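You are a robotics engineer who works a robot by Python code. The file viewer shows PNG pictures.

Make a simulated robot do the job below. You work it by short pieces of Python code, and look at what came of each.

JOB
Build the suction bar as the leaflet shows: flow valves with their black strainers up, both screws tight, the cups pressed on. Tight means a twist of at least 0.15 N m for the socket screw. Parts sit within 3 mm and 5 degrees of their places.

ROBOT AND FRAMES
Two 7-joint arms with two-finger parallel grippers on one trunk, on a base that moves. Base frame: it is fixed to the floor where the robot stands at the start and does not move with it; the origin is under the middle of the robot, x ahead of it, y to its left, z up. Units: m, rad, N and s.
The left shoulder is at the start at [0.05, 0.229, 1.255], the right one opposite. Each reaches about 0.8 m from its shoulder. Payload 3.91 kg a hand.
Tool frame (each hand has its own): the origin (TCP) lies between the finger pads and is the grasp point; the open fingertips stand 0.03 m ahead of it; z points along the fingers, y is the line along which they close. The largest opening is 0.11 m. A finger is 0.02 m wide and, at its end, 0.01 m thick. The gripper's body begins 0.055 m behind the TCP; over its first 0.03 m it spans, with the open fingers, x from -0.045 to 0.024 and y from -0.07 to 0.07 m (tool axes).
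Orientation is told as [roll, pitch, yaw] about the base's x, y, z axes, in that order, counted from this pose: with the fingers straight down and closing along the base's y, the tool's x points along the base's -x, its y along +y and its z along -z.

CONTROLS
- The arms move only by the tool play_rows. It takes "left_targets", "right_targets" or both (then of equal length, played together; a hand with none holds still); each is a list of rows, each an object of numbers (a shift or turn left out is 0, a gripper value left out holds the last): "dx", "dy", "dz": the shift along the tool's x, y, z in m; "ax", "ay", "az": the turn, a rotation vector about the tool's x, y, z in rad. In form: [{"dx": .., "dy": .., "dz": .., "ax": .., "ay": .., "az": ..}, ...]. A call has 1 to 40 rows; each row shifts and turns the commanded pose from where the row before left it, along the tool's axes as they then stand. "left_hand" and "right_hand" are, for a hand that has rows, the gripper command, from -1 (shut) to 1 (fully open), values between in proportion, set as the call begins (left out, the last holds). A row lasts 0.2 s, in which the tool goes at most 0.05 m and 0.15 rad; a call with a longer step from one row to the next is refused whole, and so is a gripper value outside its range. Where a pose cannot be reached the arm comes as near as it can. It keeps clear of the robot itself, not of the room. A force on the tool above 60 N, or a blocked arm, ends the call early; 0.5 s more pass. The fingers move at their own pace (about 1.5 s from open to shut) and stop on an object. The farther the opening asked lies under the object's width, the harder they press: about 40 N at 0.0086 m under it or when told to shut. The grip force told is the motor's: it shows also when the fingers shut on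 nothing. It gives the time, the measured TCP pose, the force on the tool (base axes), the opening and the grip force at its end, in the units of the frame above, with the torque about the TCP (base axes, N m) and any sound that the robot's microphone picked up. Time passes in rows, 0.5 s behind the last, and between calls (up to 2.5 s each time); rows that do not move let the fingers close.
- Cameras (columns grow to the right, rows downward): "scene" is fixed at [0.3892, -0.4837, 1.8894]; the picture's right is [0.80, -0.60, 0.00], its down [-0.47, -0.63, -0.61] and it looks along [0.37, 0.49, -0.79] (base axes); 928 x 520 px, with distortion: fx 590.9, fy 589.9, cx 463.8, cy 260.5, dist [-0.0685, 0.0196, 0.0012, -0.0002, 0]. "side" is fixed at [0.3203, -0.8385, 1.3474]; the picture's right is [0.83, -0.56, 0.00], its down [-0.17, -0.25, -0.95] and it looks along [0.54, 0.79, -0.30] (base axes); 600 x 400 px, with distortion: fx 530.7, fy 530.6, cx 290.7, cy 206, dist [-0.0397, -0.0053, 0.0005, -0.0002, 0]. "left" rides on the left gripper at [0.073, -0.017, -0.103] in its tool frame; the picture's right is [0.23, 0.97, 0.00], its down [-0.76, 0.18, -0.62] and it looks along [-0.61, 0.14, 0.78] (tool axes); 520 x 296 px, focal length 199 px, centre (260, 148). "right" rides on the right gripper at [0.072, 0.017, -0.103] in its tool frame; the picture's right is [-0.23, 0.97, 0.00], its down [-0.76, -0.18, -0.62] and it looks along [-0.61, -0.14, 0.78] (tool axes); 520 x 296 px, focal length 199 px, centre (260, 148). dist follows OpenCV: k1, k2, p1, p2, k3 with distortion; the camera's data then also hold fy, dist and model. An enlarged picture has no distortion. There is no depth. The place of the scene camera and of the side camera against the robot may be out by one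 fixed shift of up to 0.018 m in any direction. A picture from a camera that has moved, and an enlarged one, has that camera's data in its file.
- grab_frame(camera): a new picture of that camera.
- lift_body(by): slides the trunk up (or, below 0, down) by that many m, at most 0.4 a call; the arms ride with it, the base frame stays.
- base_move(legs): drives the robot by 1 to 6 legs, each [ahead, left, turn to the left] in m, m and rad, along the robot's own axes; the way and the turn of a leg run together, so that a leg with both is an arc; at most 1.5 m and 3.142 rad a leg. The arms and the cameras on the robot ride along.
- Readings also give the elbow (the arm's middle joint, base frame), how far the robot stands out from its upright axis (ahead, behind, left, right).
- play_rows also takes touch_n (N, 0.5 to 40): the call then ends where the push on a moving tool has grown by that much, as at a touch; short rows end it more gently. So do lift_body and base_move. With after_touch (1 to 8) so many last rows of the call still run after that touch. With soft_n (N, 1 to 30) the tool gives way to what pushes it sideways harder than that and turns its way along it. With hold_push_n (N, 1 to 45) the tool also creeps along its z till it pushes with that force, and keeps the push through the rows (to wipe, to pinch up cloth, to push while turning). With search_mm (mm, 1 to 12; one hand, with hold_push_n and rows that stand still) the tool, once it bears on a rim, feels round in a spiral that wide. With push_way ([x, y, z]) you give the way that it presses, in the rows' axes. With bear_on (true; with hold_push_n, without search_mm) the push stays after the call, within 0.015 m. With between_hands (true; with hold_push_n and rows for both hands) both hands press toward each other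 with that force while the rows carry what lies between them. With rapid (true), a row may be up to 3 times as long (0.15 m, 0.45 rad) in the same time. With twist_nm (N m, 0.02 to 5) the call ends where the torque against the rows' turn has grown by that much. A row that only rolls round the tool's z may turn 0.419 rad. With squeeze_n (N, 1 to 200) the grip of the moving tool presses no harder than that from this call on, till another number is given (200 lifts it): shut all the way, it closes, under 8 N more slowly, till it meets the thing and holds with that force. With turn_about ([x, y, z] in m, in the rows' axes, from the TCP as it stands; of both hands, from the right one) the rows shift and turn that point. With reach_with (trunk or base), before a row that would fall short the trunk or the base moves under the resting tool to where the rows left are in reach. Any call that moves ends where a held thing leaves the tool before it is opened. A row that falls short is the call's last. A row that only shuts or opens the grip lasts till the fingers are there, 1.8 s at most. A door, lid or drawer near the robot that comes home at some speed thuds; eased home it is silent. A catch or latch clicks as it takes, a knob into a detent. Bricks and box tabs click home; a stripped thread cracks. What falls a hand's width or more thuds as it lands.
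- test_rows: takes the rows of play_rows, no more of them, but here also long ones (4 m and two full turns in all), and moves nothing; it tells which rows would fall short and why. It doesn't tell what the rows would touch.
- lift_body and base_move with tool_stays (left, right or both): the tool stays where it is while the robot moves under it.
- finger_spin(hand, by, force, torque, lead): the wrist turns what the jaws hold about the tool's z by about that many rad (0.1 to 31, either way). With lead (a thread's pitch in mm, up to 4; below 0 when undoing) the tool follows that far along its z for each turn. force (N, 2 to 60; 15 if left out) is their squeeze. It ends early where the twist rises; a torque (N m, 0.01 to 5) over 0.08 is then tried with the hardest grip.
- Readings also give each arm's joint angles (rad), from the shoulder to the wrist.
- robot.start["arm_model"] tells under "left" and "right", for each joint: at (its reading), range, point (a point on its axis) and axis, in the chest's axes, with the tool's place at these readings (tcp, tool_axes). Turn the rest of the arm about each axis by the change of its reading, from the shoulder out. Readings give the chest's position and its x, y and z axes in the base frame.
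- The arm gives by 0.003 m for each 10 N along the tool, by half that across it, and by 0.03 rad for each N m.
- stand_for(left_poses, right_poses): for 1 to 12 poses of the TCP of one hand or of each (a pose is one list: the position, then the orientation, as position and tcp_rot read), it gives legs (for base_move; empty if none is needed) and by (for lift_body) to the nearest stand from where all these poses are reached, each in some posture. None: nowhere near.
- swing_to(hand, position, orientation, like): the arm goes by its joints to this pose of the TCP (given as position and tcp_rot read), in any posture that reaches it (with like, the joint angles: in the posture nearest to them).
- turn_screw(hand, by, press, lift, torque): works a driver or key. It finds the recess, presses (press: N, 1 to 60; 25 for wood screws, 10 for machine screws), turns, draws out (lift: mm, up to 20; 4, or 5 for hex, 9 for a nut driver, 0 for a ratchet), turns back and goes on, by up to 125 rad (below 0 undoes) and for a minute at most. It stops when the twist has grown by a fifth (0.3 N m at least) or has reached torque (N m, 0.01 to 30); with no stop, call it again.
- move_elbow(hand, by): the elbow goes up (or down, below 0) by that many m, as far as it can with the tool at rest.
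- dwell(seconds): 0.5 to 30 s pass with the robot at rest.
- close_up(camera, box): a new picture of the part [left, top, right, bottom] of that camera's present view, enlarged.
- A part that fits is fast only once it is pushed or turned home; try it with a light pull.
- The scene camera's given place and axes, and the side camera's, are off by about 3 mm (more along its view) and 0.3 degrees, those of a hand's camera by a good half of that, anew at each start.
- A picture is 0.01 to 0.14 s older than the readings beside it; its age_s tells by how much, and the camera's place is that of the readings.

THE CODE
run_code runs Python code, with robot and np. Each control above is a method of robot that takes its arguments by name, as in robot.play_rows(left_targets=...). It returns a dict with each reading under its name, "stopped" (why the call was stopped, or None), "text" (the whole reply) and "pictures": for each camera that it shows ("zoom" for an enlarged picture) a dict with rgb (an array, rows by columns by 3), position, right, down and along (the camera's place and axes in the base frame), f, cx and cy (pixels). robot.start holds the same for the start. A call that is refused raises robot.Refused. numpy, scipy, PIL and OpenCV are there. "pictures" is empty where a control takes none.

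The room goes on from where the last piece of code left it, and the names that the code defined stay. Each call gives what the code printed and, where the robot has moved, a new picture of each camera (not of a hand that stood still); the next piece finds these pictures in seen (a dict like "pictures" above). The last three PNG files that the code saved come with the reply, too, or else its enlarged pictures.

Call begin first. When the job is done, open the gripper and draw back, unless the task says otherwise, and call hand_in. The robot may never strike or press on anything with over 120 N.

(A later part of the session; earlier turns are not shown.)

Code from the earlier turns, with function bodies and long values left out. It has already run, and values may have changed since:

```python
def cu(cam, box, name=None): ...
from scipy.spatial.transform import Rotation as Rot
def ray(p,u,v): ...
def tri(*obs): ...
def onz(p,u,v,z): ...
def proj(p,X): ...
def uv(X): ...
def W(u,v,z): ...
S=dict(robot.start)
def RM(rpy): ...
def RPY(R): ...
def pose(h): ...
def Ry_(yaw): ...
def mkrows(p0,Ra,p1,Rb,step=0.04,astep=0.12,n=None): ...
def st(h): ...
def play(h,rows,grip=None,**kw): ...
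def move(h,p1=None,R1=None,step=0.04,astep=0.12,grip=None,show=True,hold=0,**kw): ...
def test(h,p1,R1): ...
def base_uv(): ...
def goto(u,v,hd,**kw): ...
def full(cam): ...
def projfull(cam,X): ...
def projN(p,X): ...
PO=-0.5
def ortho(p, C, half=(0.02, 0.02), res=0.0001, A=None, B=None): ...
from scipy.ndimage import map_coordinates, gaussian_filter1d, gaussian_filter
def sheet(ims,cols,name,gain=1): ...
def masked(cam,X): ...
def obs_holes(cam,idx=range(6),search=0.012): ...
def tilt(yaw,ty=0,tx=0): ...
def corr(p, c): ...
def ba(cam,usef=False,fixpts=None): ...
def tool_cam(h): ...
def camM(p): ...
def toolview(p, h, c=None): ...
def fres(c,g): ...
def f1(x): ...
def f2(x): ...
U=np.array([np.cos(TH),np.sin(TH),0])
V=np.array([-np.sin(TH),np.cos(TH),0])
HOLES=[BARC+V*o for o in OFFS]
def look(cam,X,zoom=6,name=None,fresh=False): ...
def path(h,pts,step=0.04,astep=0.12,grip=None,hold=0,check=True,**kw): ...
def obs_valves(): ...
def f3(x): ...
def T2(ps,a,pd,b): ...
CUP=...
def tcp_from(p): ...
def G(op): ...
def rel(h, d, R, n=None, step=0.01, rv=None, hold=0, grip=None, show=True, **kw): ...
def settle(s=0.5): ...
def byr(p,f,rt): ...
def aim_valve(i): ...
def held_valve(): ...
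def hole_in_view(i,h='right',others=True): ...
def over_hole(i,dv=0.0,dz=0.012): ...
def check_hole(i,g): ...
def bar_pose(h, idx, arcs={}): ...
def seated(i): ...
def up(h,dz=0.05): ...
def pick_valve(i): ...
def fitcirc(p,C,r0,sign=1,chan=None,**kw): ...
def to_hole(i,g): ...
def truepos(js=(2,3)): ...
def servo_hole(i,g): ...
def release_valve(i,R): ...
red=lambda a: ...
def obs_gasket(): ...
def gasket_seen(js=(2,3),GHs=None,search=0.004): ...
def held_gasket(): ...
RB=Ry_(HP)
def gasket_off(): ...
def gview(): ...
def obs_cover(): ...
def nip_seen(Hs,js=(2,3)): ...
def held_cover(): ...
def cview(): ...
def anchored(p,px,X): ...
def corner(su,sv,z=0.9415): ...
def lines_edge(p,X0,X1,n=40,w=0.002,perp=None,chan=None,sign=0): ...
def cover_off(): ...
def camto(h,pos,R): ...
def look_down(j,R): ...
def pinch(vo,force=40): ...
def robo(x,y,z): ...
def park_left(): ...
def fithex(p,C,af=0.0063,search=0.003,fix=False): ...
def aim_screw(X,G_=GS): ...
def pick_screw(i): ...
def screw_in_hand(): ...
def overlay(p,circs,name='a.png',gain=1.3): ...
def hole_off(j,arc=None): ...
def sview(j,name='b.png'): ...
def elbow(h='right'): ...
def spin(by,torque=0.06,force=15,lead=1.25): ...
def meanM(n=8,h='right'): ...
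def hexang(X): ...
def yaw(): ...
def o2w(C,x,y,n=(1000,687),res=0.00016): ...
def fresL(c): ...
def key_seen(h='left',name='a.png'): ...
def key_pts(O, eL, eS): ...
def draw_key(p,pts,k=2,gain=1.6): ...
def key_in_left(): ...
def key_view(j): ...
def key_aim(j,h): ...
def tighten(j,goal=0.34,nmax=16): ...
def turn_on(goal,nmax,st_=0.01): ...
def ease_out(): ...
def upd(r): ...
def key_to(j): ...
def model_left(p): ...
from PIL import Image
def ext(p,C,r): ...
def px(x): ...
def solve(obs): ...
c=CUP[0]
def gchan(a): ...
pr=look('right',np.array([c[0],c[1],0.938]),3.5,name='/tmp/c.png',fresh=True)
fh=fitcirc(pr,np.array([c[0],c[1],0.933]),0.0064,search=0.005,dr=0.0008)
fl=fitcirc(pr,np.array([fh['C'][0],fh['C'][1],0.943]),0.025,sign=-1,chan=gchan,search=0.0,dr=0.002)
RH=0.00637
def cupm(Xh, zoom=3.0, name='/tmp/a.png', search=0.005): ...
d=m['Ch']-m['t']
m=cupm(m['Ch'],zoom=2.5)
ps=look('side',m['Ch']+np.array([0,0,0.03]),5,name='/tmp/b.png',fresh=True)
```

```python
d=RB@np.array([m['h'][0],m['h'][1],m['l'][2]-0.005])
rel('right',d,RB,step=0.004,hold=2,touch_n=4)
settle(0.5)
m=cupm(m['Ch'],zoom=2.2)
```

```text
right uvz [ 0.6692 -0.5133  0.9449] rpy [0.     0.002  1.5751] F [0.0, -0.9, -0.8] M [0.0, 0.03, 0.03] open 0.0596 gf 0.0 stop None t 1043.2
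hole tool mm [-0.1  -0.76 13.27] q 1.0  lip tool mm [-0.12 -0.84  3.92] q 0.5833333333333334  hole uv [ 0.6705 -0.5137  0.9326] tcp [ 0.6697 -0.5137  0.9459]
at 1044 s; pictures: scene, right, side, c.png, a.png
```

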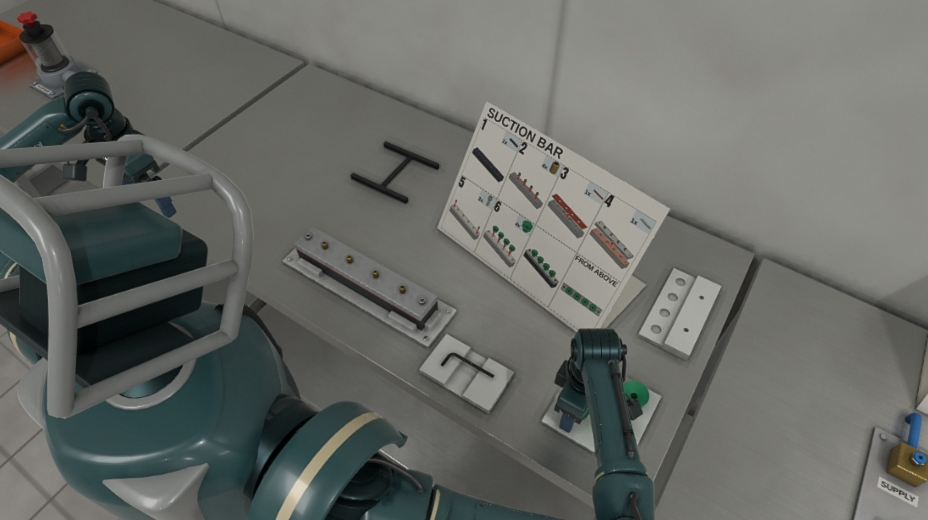

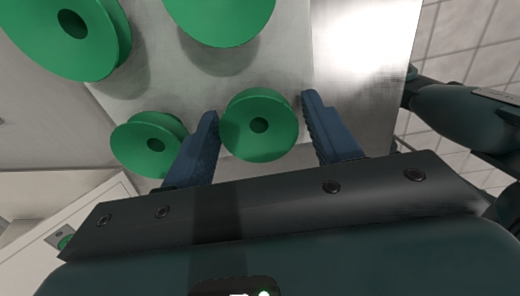

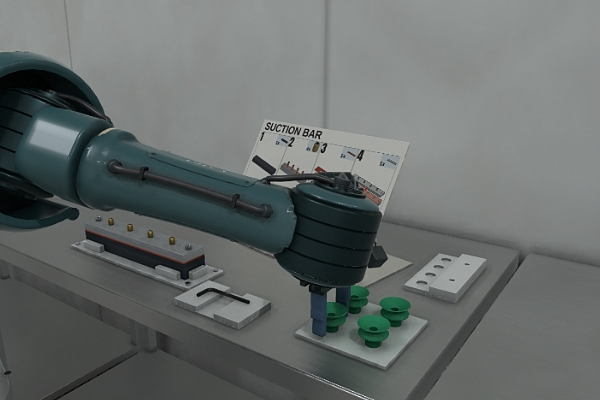

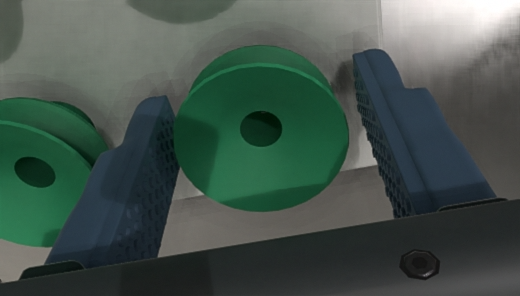

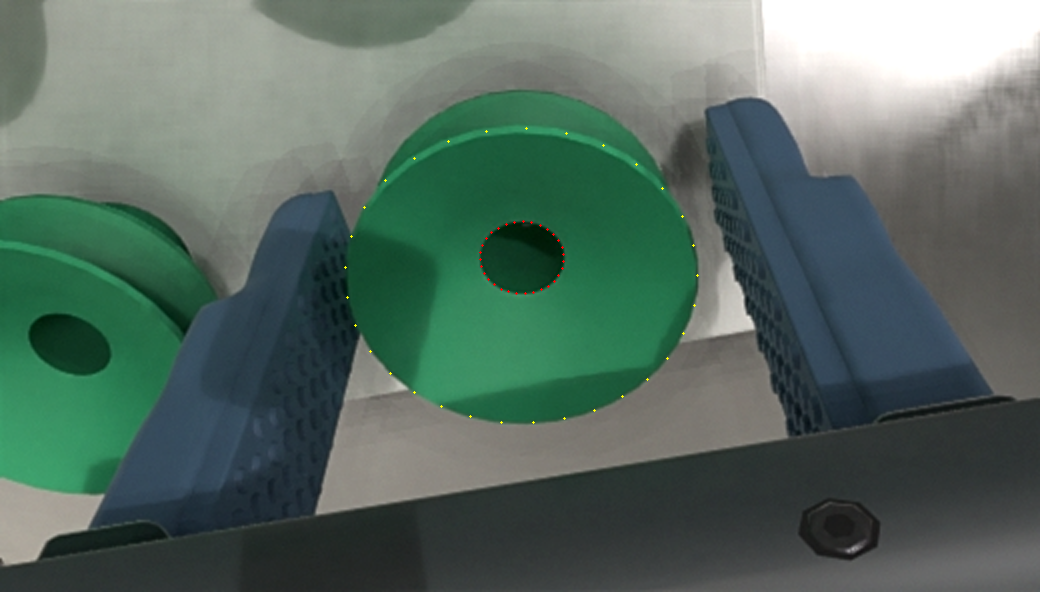

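```python
rel('right',RB@np.array([0,-0.0007,-0.0005]),RB,n=1,hold=1)
r=play('right',[{}]*6,-1.0,squeeze_n=25); st('right'); print(r['text'][:300])
m1=cupm(m['Ch'],zoom=2.2,name='/tmp/b.png')
rel('right',[0,0,0.02],RB,step=0.004,hold=2)
settle(0.5)
m2=cupm(m1['Ch']+np.array([0,0,0.02]),zoom=2.2)
full('side'); ps=look('side',m2['Ch']+np.array([0,0,-0.01]),6,name='/tmp/b.png',fresh=True)
Image.fromarray(np.clip(ps['rgb']*1.5,0,255).astype(np.uint8)).resize((1200,800),Image.BICUBIC).save('/tmp/b.png')
```

```text
right uvz [ 0.6715 -0.5124  0.9459] rpy [0.001  0.002  1.5751] F [0.6, -0.7, -0.3] M [-0.01, 0.01, -0.04] open 0.0596 gf 0.0 stop None t 1044.2
right uvz [ 0.6716 -0.5123  0.946 ] rpy [0.     0.002  1.5751] F [0.2, -0.5, 0.2] M [0.0, -0.02, -0.02] open 0.0487 gf 23.2 stop None t 1046.2
clock: 1046.2
left_position: [0.3763, 0.4276, 1.1797]
left_tcp_rot: [0.004, 0.001, 0.351]
left_ft_force: [0.6, 0.0, -0.9]
left_mean force: [-0.1, -0.09, -0.05]
left_moment: [-0.02, 0.02, 0.0]
left_opening: 0.1099
left_gripper_force: 0.0
left_joint angles: [1.667, 1.744, -1.213, 2.206, -1.306, 1.943,
hole tool mm [-0.57 -0.04 13.29] q 0.9444444444444444  lip tool mm [0.2  0.09 3.17] q 0.6805555555555556  hole uv [ 0.6724 -0.5132  0.9356] tcp [ 0.6723 -0.5137  0.9489]
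right uvz [ 0.6692 -0.515   0.966 ] rpy [0.001  0.002  1.5751] F [0.1, -0.4, -0.6] M [0.0, 0.0, -0.02] open 0.0487 gf 23.1 stop None t 1047.7
hole tool mm [-0.52 -0.05 13.21] q 1.0  lip tool mm [-0.33 -0.11  3.69] q 0.5138888888888888  hole uv [ 0.6691 -0.5149  0.9534] tcp [ 0.6691 -0.5153  0.9666]
at 1048 s; pictures: scene, right, side, c.png, a.png, b.png
```

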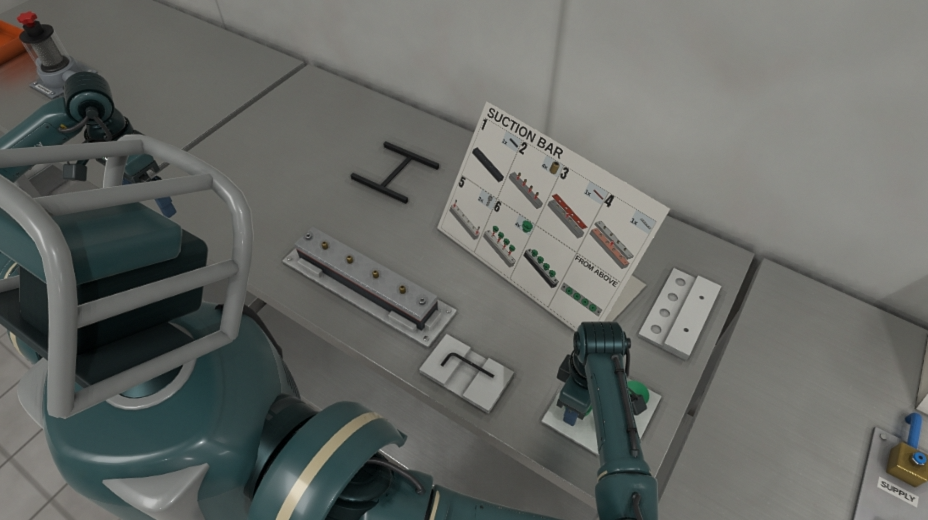

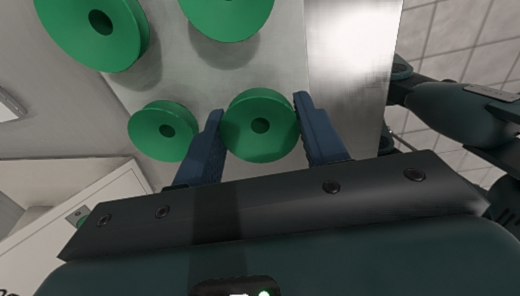

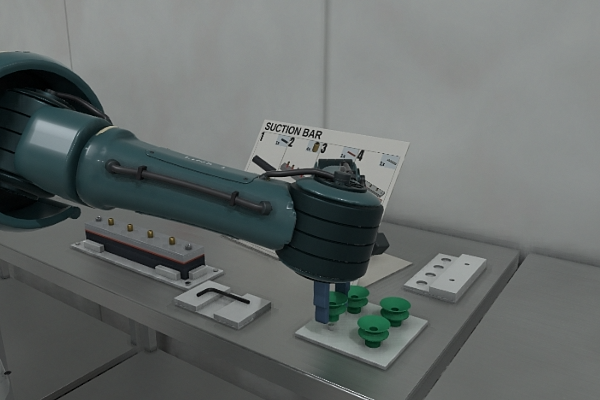

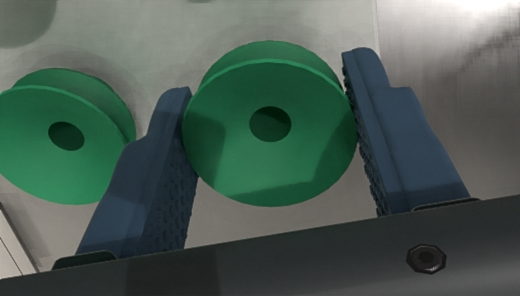

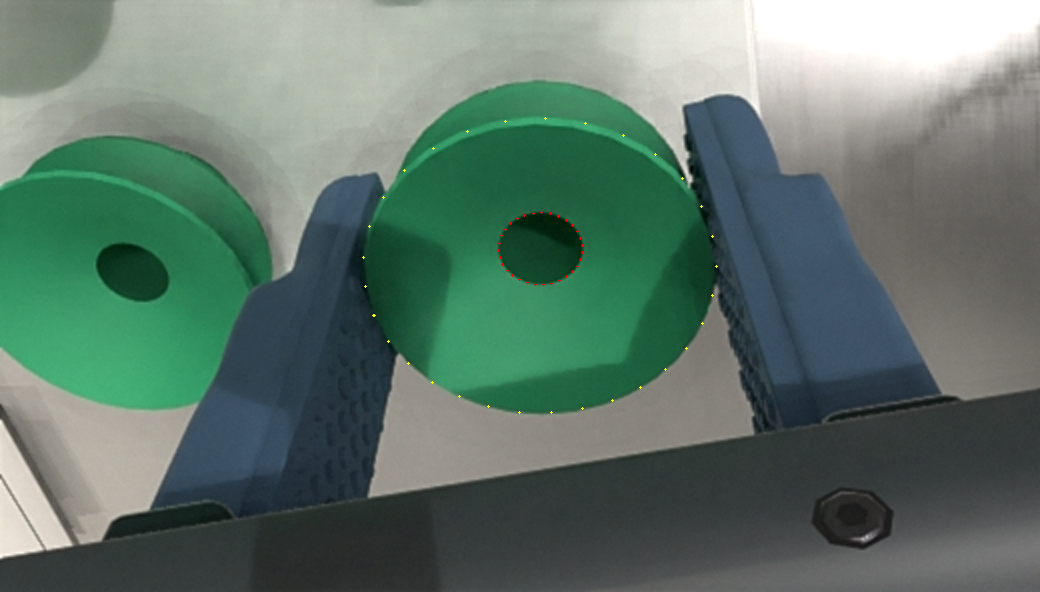

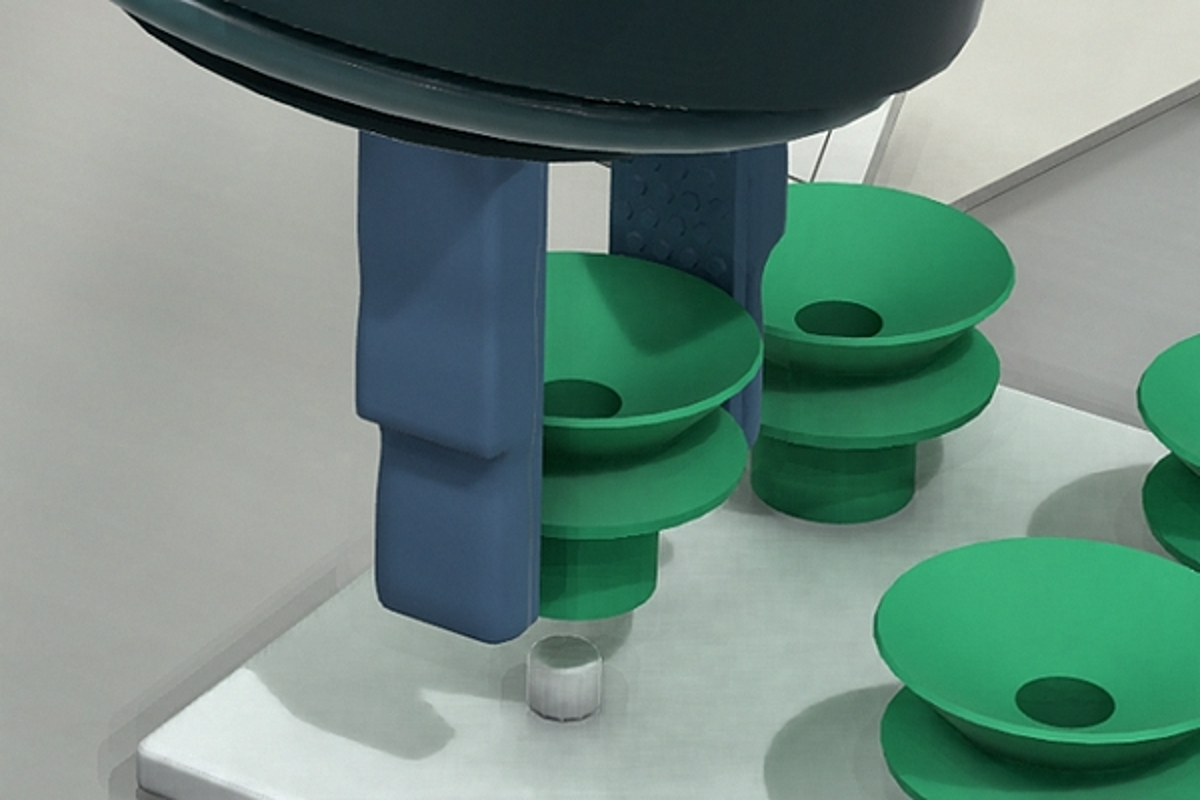

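```python
path('right',[(W(0.67,-0.514,1.075),RB)],step=0.02)
path('right',[(W(0.685,-0.085,1.075),RB)],step=0.035,hold=1)
r=goto(0.237,0.0,0.01)
st('right'); st('left')
```

```text
right uvz [ 0.6733 -0.514   1.0744] rpy [0.     0.002  1.5751] F [0.0, -0.2, -0.9] M [-0.01, 0.02, -0.02] open 0.0487 gf 23.1 stop None t 1049.9
   elbow [ 0.4144 -0.6605  1.2201] q [1.203, 1.206, -1.084, 1.831, 1.478, -1.742, -0.977]
right uvz [ 0.6837 -0.0841  1.0764] rpy [ 0.001  -0.004   1.5631] F [0.6, 0.6, -0.7] M [0.03, -0.04, 0.05] open 0.0487 gf 23.7 stop None t 1053.2
   elbow [ 0.6015 -0.3686  1.2188] q [1.449, 0.042, -1.365, 1.41, 1.417, -1.744, -0.209]
base [0.239  0.0035 0.0101] None [0.501, 0.295, 0.599, 0.295]
right uvz [0.6848 0.0692 1.0782] rpy [ 0.     -0.003   1.5611] F [1.1, -0.4, 0.1] M [-0.04, 0.0, -0.02] open 0.0487 gf 23.0 stop None t 1055.3
left uvz [0.504  0.4246 1.1803] rpy [ 0.004   0.001  -0.0069] F [-0.6, -0.1, -0.1] M [0.05, -0.02, 0.0] open 0.1099 gf 0.1 stop None t 1055.3
at 1055 s; pictures: scene, right, left, side
```

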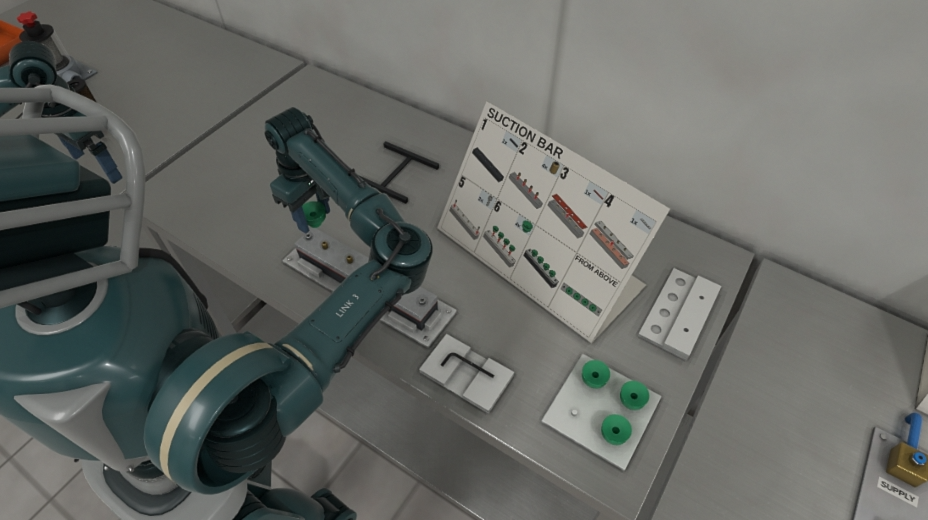

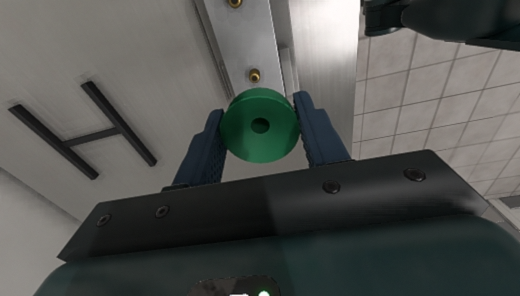

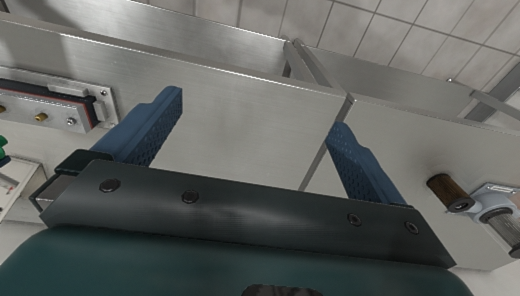

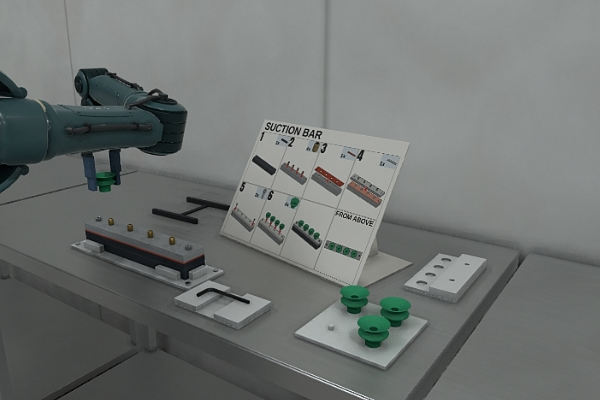

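```python
NT=0.975
def nipm(j,zoom=6,name='/tmp/b.png',search=0.004):
    X=np.array([HOLES[j][0],HOLES[j][1],NT])
    full('right'); p=look('right',X,zoom,name='/tmp/c.png',fresh=True)
    f=fitcirc(p,X,0.00284,chan=[1,0,0],dr=0.0006,search=search)
    t,R=tcp_from(p)
    overlay(p,[(f['C'],f['r'],(255,0,0))],name=name)
    print('nipple',j,'uv',uv(f['C']),'r',round(f['r']*1000,3),'q',round(f['q'],2),'tool mm',((R.T@(f['C']-t))*1000).round(2),'tcp',uv(t))
    return dict(C=f['C'],r=f['r'],t=t,R=R,p=p,f=f)
X=np.array([HOLES[1][0],HOLES[1][1],1.078])
path('right',[(X,RB)],step=0.004,hold=2); settle(0.5)
n1=nipm(1)
d=n1['C']-n1['t']+np.array([0,0,0.0396+0.008])+RB@np.array([0.0005,0,0])
print(d)
rel('right',d,RB,step=0.006,hold=3); settle(0.5)
n2=nipm(2)
m=cupm(n2['t']+RB@np.array([0,0,0.0132]),zoom=2.2)
full('side'); ps=look('side',np.array([X[0],X[1],0.985]),6,name='/tmp/c.png',fresh=True)
Image.fromarray(np.clip(ps['rgb']*1.6,0,255).astype(np.uint8)).resize((1500,1000),Image.BICUBIC).save('/tmp/c.png')
```

```text
right uvz [0.6911 0.0699 1.0773] rpy [-0.     -0.002   1.5671] F [-1.8, -1.2, -0.1] M [-0.01, 0.02, -0.01] open 0.0487 gf 23.1 stop None t 1056.1
   elbow [ 0.6012 -0.2129  1.2202] q [1.45, 0.035, -1.365, 1.382, 1.414, -1.742, -0.241]
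nipple 1 uv [0.6906 0.0683 0.975 ] r 2.847 q 1.0 tool mm [  2.26   0.31 103.41] tcp [0.6909 0.0704 1.0784]
[ 0.0006 -0.0025 -0.0558]
right uvz [0.6902 0.0676 1.0216] rpy [-0.     -0.002   1.5671] F [0.8, -0.3, 0.2] M [-0.04, 0.01, 0.0] open 0.0487 gf 23.3 stop None t 1059.3
nipple 2 uv [0.6913 0.0023 0.975 ] r 2.896 q 0.78 tool mm [65.29 -0.34 47.46] tcp [0.6909 0.0674 1.0227]
hole tool mm [-0.51 -0.03 13.17] q 1.0  lip tool mm [0.25 0.1  3.14] q 0.5694444444444444  hole uv [0.6909 0.0679 1.0096] tcp [0.6909 0.0674 1.0227]
at 1060 s; pictures: scene, right, side, b.png, a.png, c.png
```

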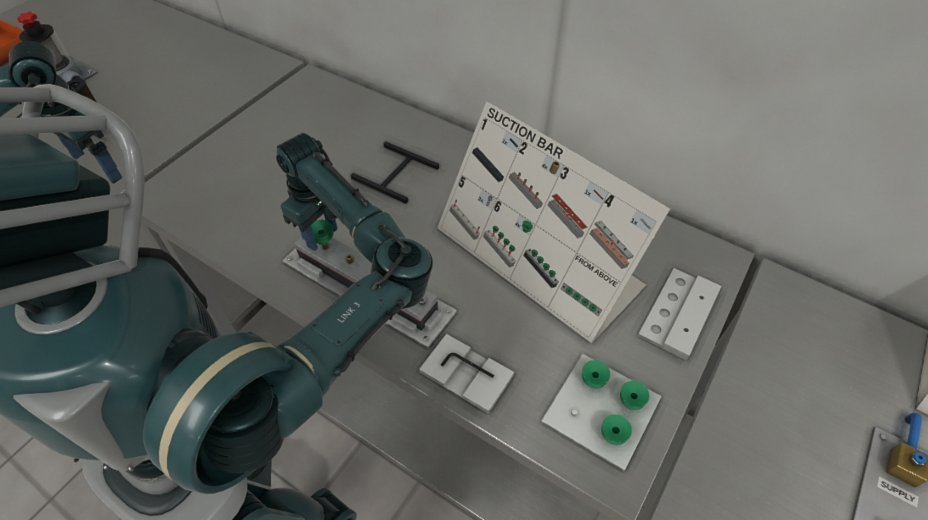

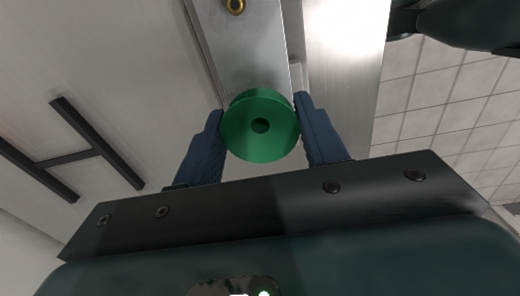

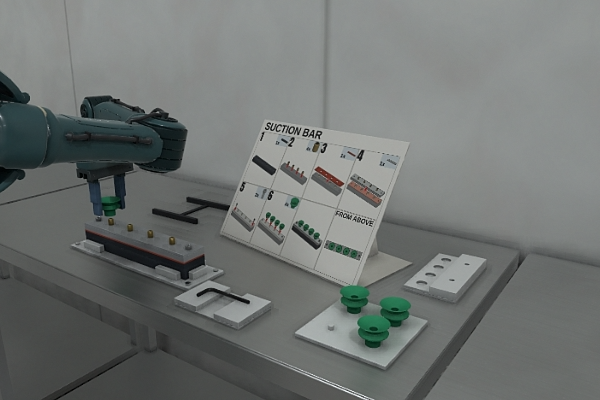

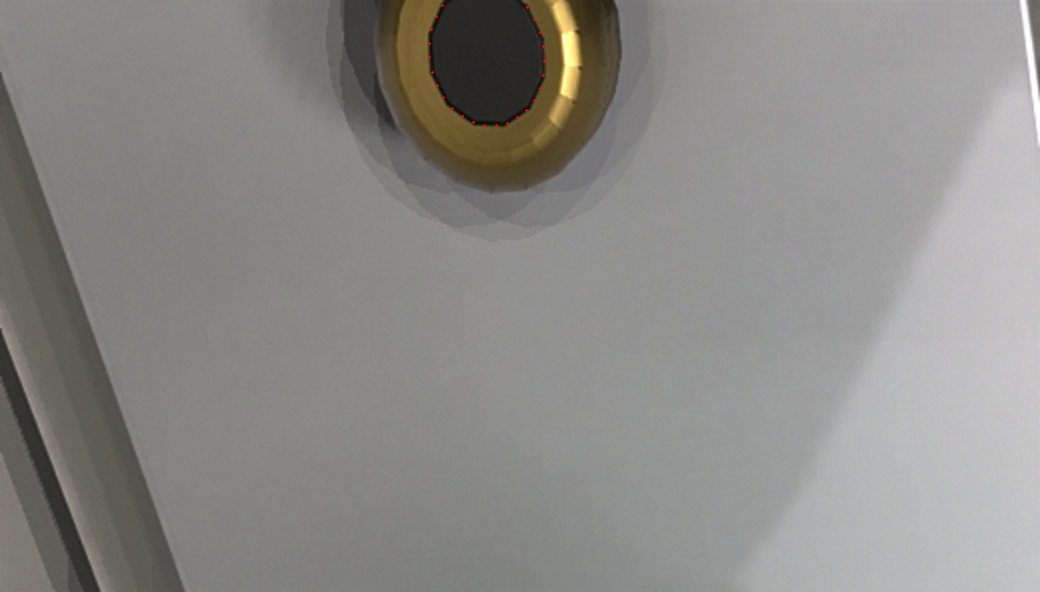

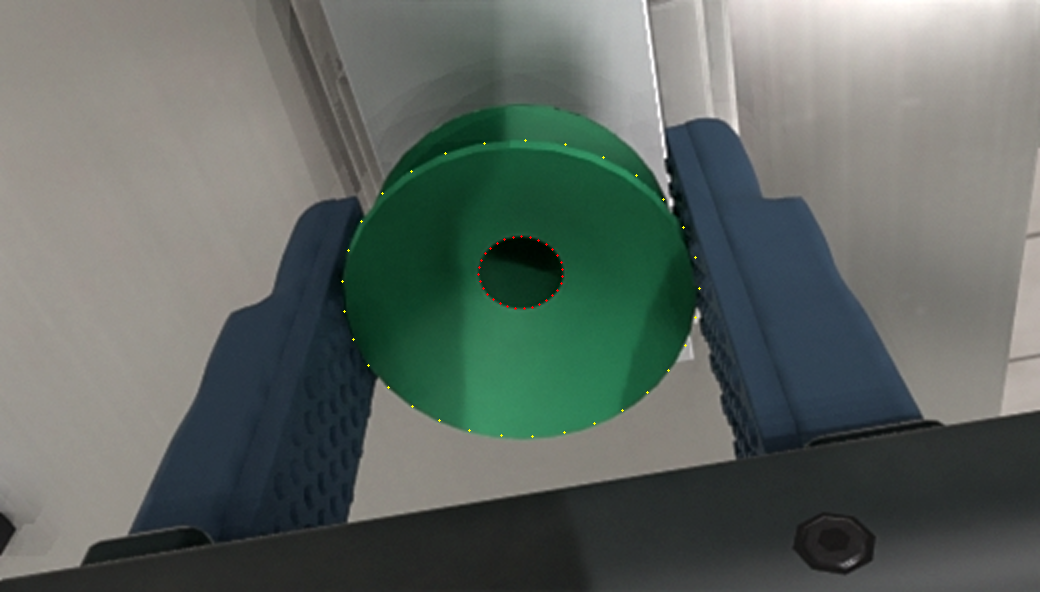

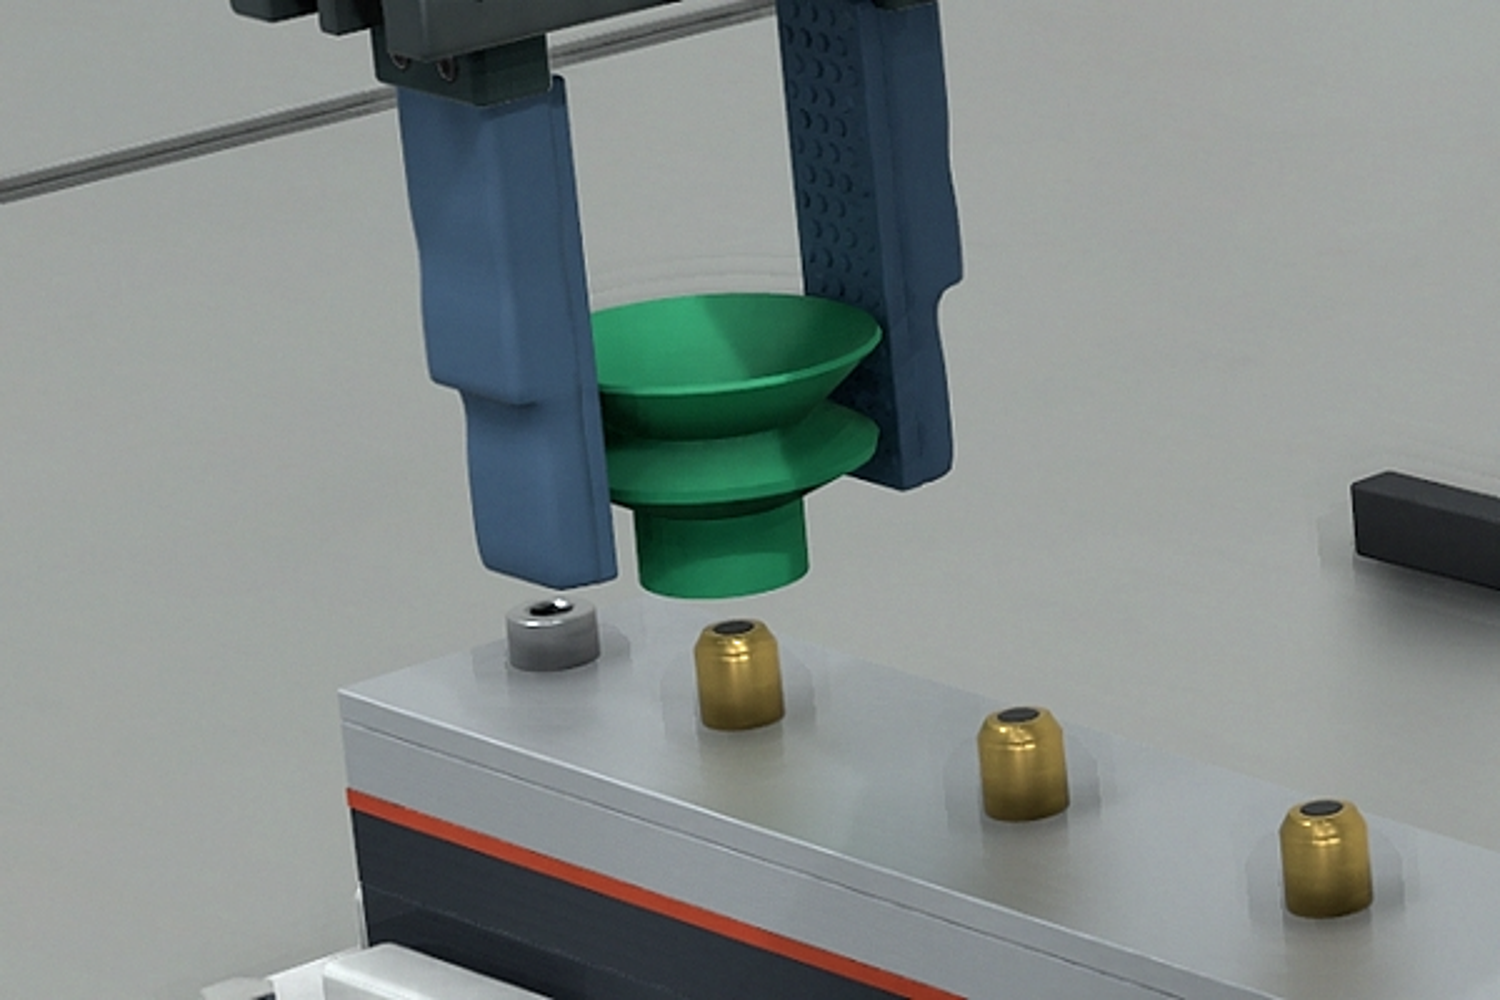

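```python
def flange(m):
    p=m['p']; C=m['Ch']+np.array([0,0,-0.0078])
    f=fitcirc(p,C,0.0235,sign=-1,chan=gchan,search=0,dr=0.002,arc=(-np.pi/2-0.65,-np.pi/2+0.85),fixr=True)
    ft=m['R'].T@(f['C']-m['t'])
    print('flange tool',(ft*1000).round(2),'minus hole',((ft-m['h'])*1000).round(2),f['q'],f['med'])
    return f
f=flange(m); f=flange(m2); f=flange(m1)
overlay(m1['p'],[(f['C'],0.0235,(255,0,0))],name='/tmp/a.png')
# side view: centre line of stem and nipple
def side_off(j,zs,ps):
    a=ps['rgb'].astype(float); gm=gchan(a)/160; bm=np.clip((a[...,0]-a[...,2]-4),0,20)/20
    X=np.array([HOLES[j][0],HOLES[j][1],0])
    ray=X-ps['position']; ray[2]=0; ray/=np.linalg.norm(ray); e=np.array([ray[1],-ray[0],0])
    from scipy.ndimage import map_coordinates
    def mid(M,z,w):
        s=np.linspace(-w,w,801); P=np.array([X+np.array([0,0,z])+k*e for k in s]); q=projN(ps,P)+PO
        g=map_coordinates(M,[q[:,1],q[:,0]],order=1); i0=400; thr=0.5*np.median(g[360:440])
        l=i0
        while l>0 and g[l]>thr: l-=1
        r=i0
        while r<800 and g[r]>thr: r+=1
        return (s[l]+s[r])/2*1000,(s[r]-s[l])*1000
    nn=[mid(bm,z,0.012) for z in (0.963,0.965,0.967)]
    ss=[mid(gm,z,0.02) for z in zs]
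    print('e (u,v)',np.round([e@U,e@V],2),'nipple',np.round(nn,2).tolist(),'stem',np.round(ss,2).tolist())
side_off(1,[0.983,0.984,0.986,0.988],ps)
```

```text
flange tool [-0.76  0.12 20.97] minus hole [-0.25  0.15  7.8 ] 1.0 0.05501120765366921
flange tool [-0.83 -0.01 21.01] minus hole [-0.31  0.04  7.8 ] 1.0 0.04029789791403296
flange tool [-0.92 -0.07 21.09] minus hole [-0.35 -0.03  7.8 ] 1.0 0.023503098297869215
e (u,v) [ 0.82 -0.57] nipple [[0.68, 11.55], [0.66, 11.7], [0.64, 11.85]] stem [[0.2, 23.1], [0.27, 23.35], [0.3, 23.6], [0.32, 23.75]]
at 1060 s; pictures: a.png
```

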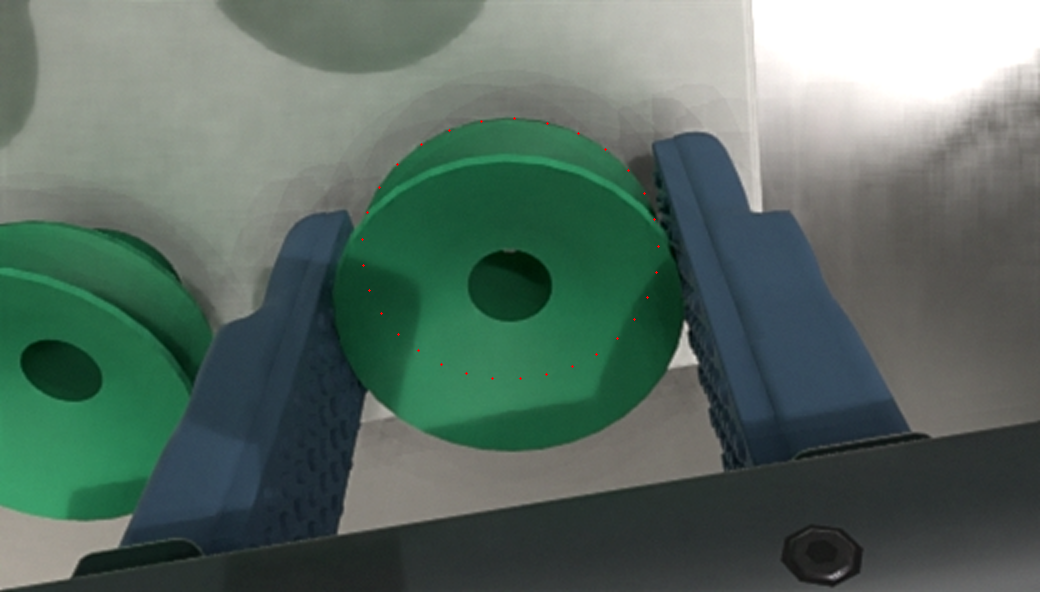

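```python
rel('right',0.0005*U+0.0001*V+np.array([0,0,-0.005]),RB,step=0.002,hold=2)
r=rel('right',[0,0,-0.016],RB,step=0.001,touch_n=5)
print(r['stopped'])
settle(0.5); st('right')
m=cupm(pose('right')[0]+RB@np.array([0,0,0.0132]),zoom=2.2); flange(m)
def sidez(j,z=0.98,name='/tmp/c.png'):
    X=HOLES[j]; full('side'); ps=look('side',np.array([X[0],X[1],z]),6,name=name,fresh=True)
    Image.fromarray(np.clip(ps['rgb']*1.6,0,255).astype(np.uint8)).resize((1500,1000),Image.BICUBIC).save(name); return ps
ps=sidez(1)
```

```text
right uvz [0.6912 0.0666 1.0152] rpy [-0.     -0.002   1.5671] F [0.8, -0.2, -0.6] M [-0.02, 0.04, 0.0] open 0.0487 gf 22.9 stop None t 1060.9
right uvz [0.6921 0.0678 1.0008] rpy [ 0.     -0.003   1.5671] F [0.1, -0.2, 0.4] M [0.02, 0.03, -0.02] open 0.0487 gf 23.1 stop None t 1064.5
None
right uvz [0.6921 0.0678 1.0007] rpy [ 0.     -0.003   1.5671] F [0.8, 0.5, 0.8] M [0.0, 0.03, -0.04] open 0.0487 gf 23.3 stop None t 1065.0
hole tool mm [-0.47 -0.02 13.09] q 1.0  lip tool mm [0.24 0.11 3.15] q 0.5833333333333334  hole uv [0.6922 0.0679 0.9891] tcp [0.6922 0.0674 1.0022]
flange tool [-0.74  0.03 20.89] minus hole [-0.27  0.05  7.8 ] 1.0 0.052526191652762025
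at 1065 s; pictures: scene, right, side, a.png, c.png
```

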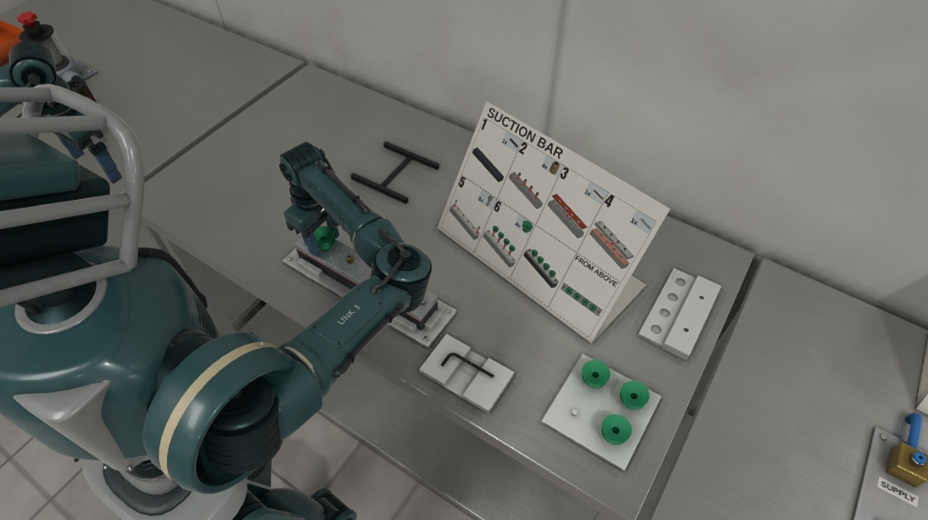

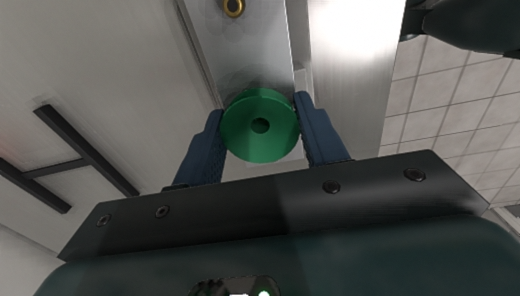

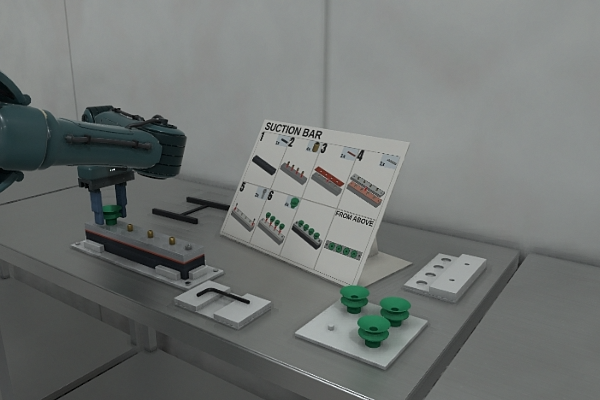

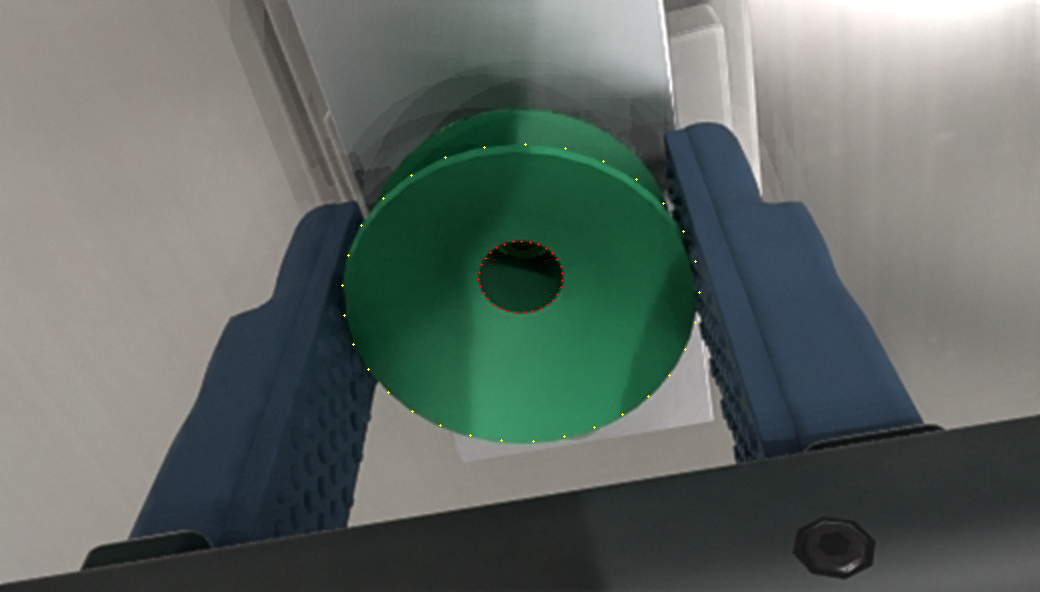

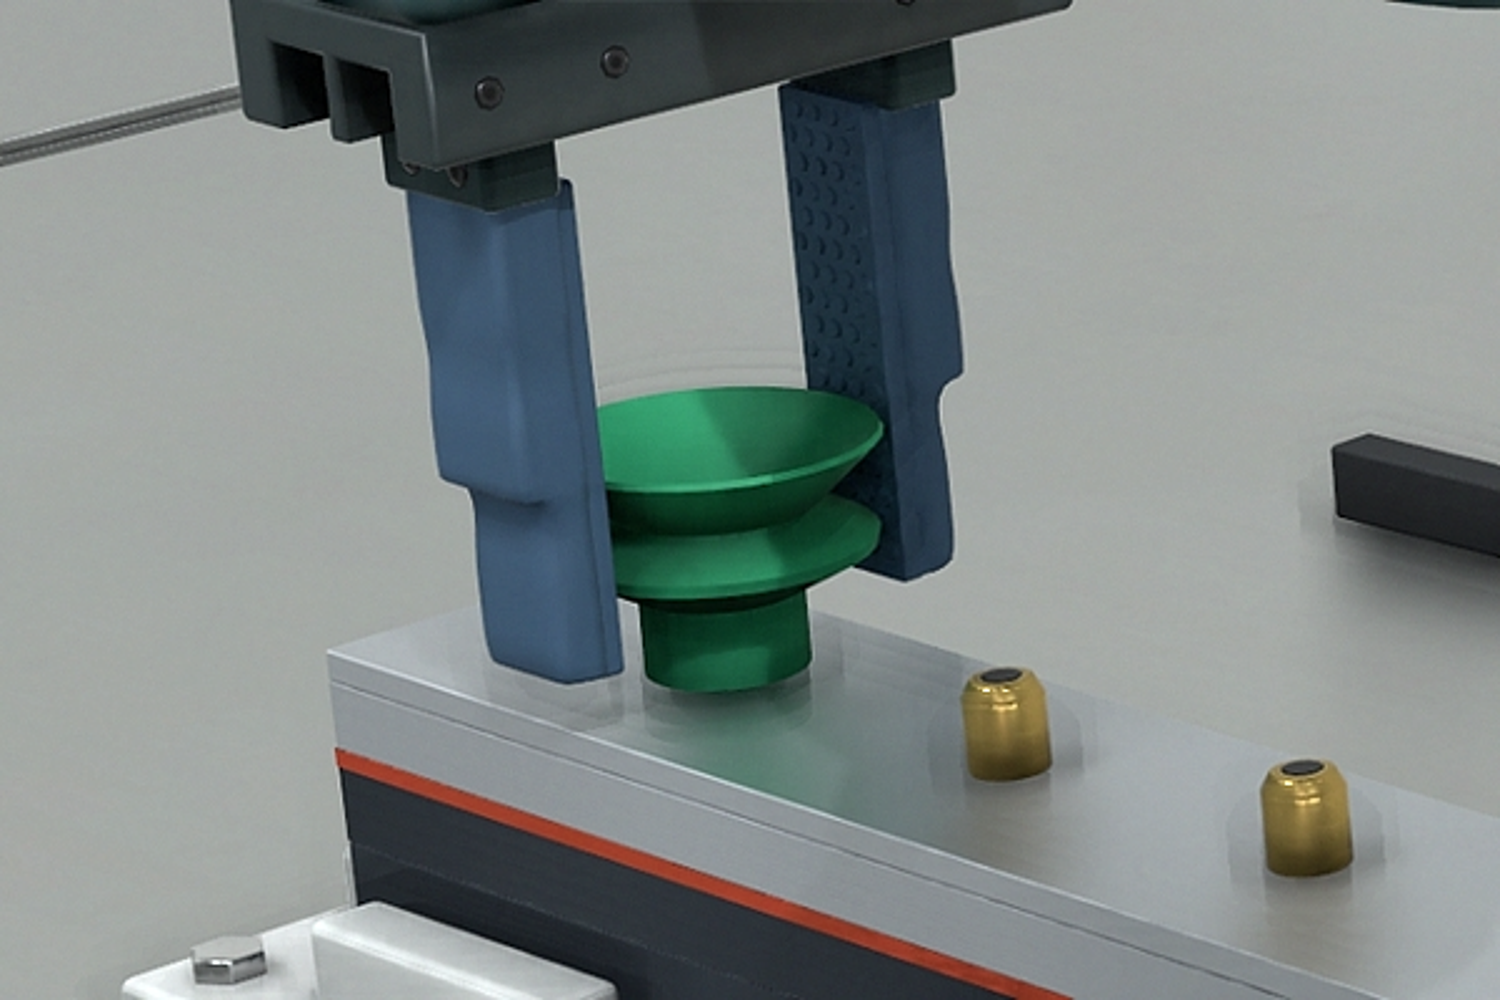

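```python
def stem_z(j,ps):
    # height of the stem's lower edge from the side picture
    from scipy.ndimage import map_coordinates
    X=np.array([HOLES[j][0],HOLES[j][1],0])+0.0008*U
    ray=X-ps['position']; ray[2]=0; ray/=np.linalg.norm(ray)
    a=ps['rgb'].astype(float); g=(a[...,1]+1)/(a[...,0]+a[...,1]+a[...,2]+3)
    out=[]
    for ang in (-0.4,-0.2,0,0.2,0.4):
        e=Rot.from_rotvec([0,0,ang]).apply(-ray)
        zs=np.arange(0.954,0.972,0.00005); P=np.array([X+0.0118*e+np.array([0,0,z]) for z in zs]); q=projN(ps,P)+PO
        s=map_coordinates(a[...,0],[q[:,1],q[:,0]],order=1); s=gaussian_filter1d(s,3,order=1); out.append(zs[s.argmin()])
    return np.median(out)
print('stem z',stem_z(1,ps))
def pressstep(dz,hold=3,**kw):
    r=rel('right',[0,0,-dz],RB,n=max(1,int(round(abs(dz)/0.001))),hold=hold,show=False,**kw)
    F=np.array(S['right_mean force']) if 'right_mean force' in S else None
    print('z',round(S['right_position'][2],4),'Fmean(u,v,z)',np.round([F@U,F@V,F[2]],1),'M',S['right_moment'],'stop',r['stopped'],[ (k,v) for k,v in r.items() if 'sound' in k or 'heard' in k])
    return F
for i in range(8):
    F=pressstep(0.001)
    if F[2]>14: break
m=cupm(pose('right')[0]+RB@np.array([0,0,0.0132]),zoom=2.2); flange(m)
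ps=sidez(1); print('stem z',stem_z(1,ps))
```

```text
stem z 0.962299999999999
z 0.9998 Fmean(u,v,z) [-0.2  0.2  0. ] M [0.01, -0.03, -0.01] stop None []
z 0.9986 Fmean(u,v,z) [-0.6  1.3  0.8] M [0.01, 0.07, 0.0] stop None []
   NEW READING: heard = snap
   >> heard: snap
z 0.9994 Fmean(u,v,z) [-1.6  1.4  4. ] M [0.08, -0.24, -0.01] stop None [('heard', 'snap')]
z 0.9994 Fmean(u,v,z) [-0.6  2.4  6.1] M [0.04, -0.18, -0.03] stop None []
z 0.9994 Fmean(u,v,z) [-1.1  4.5  5.4] M [0.02, -0.23, -0.06] stop None []
z 0.9994 Fmean(u,v,z) [-1.3  4.2  7.2] M [-0.01, -0.18, -0.03] stop None []
z 0.9994 Fmean(u,v,z) [-0.4  2.3  9.5] M [0.04, -0.09, -0.02] stop None []
z 0.9994 Fmean(u,v,z) [-2.6  0.4 13.3] M [0.03, -0.09, -0.04] stop None []
hole tool mm [-0.62 -0.07 13.41] q 0.9027777777777778  lip tool mm [0.13 0.02 3.26] q 0.5416666666666666  hole uv [0.6918 0.0694 0.9862] tcp [0.6916 0.0688 0.9996]
flange tool [-0.76 -0.05 21.21] minus hole [-0.14  0.02  7.8 ] 1.0 0.057472413318208904
stem z 0.9605999999999992
at 1072 s; pictures: scene, side, a.png, c.png
```

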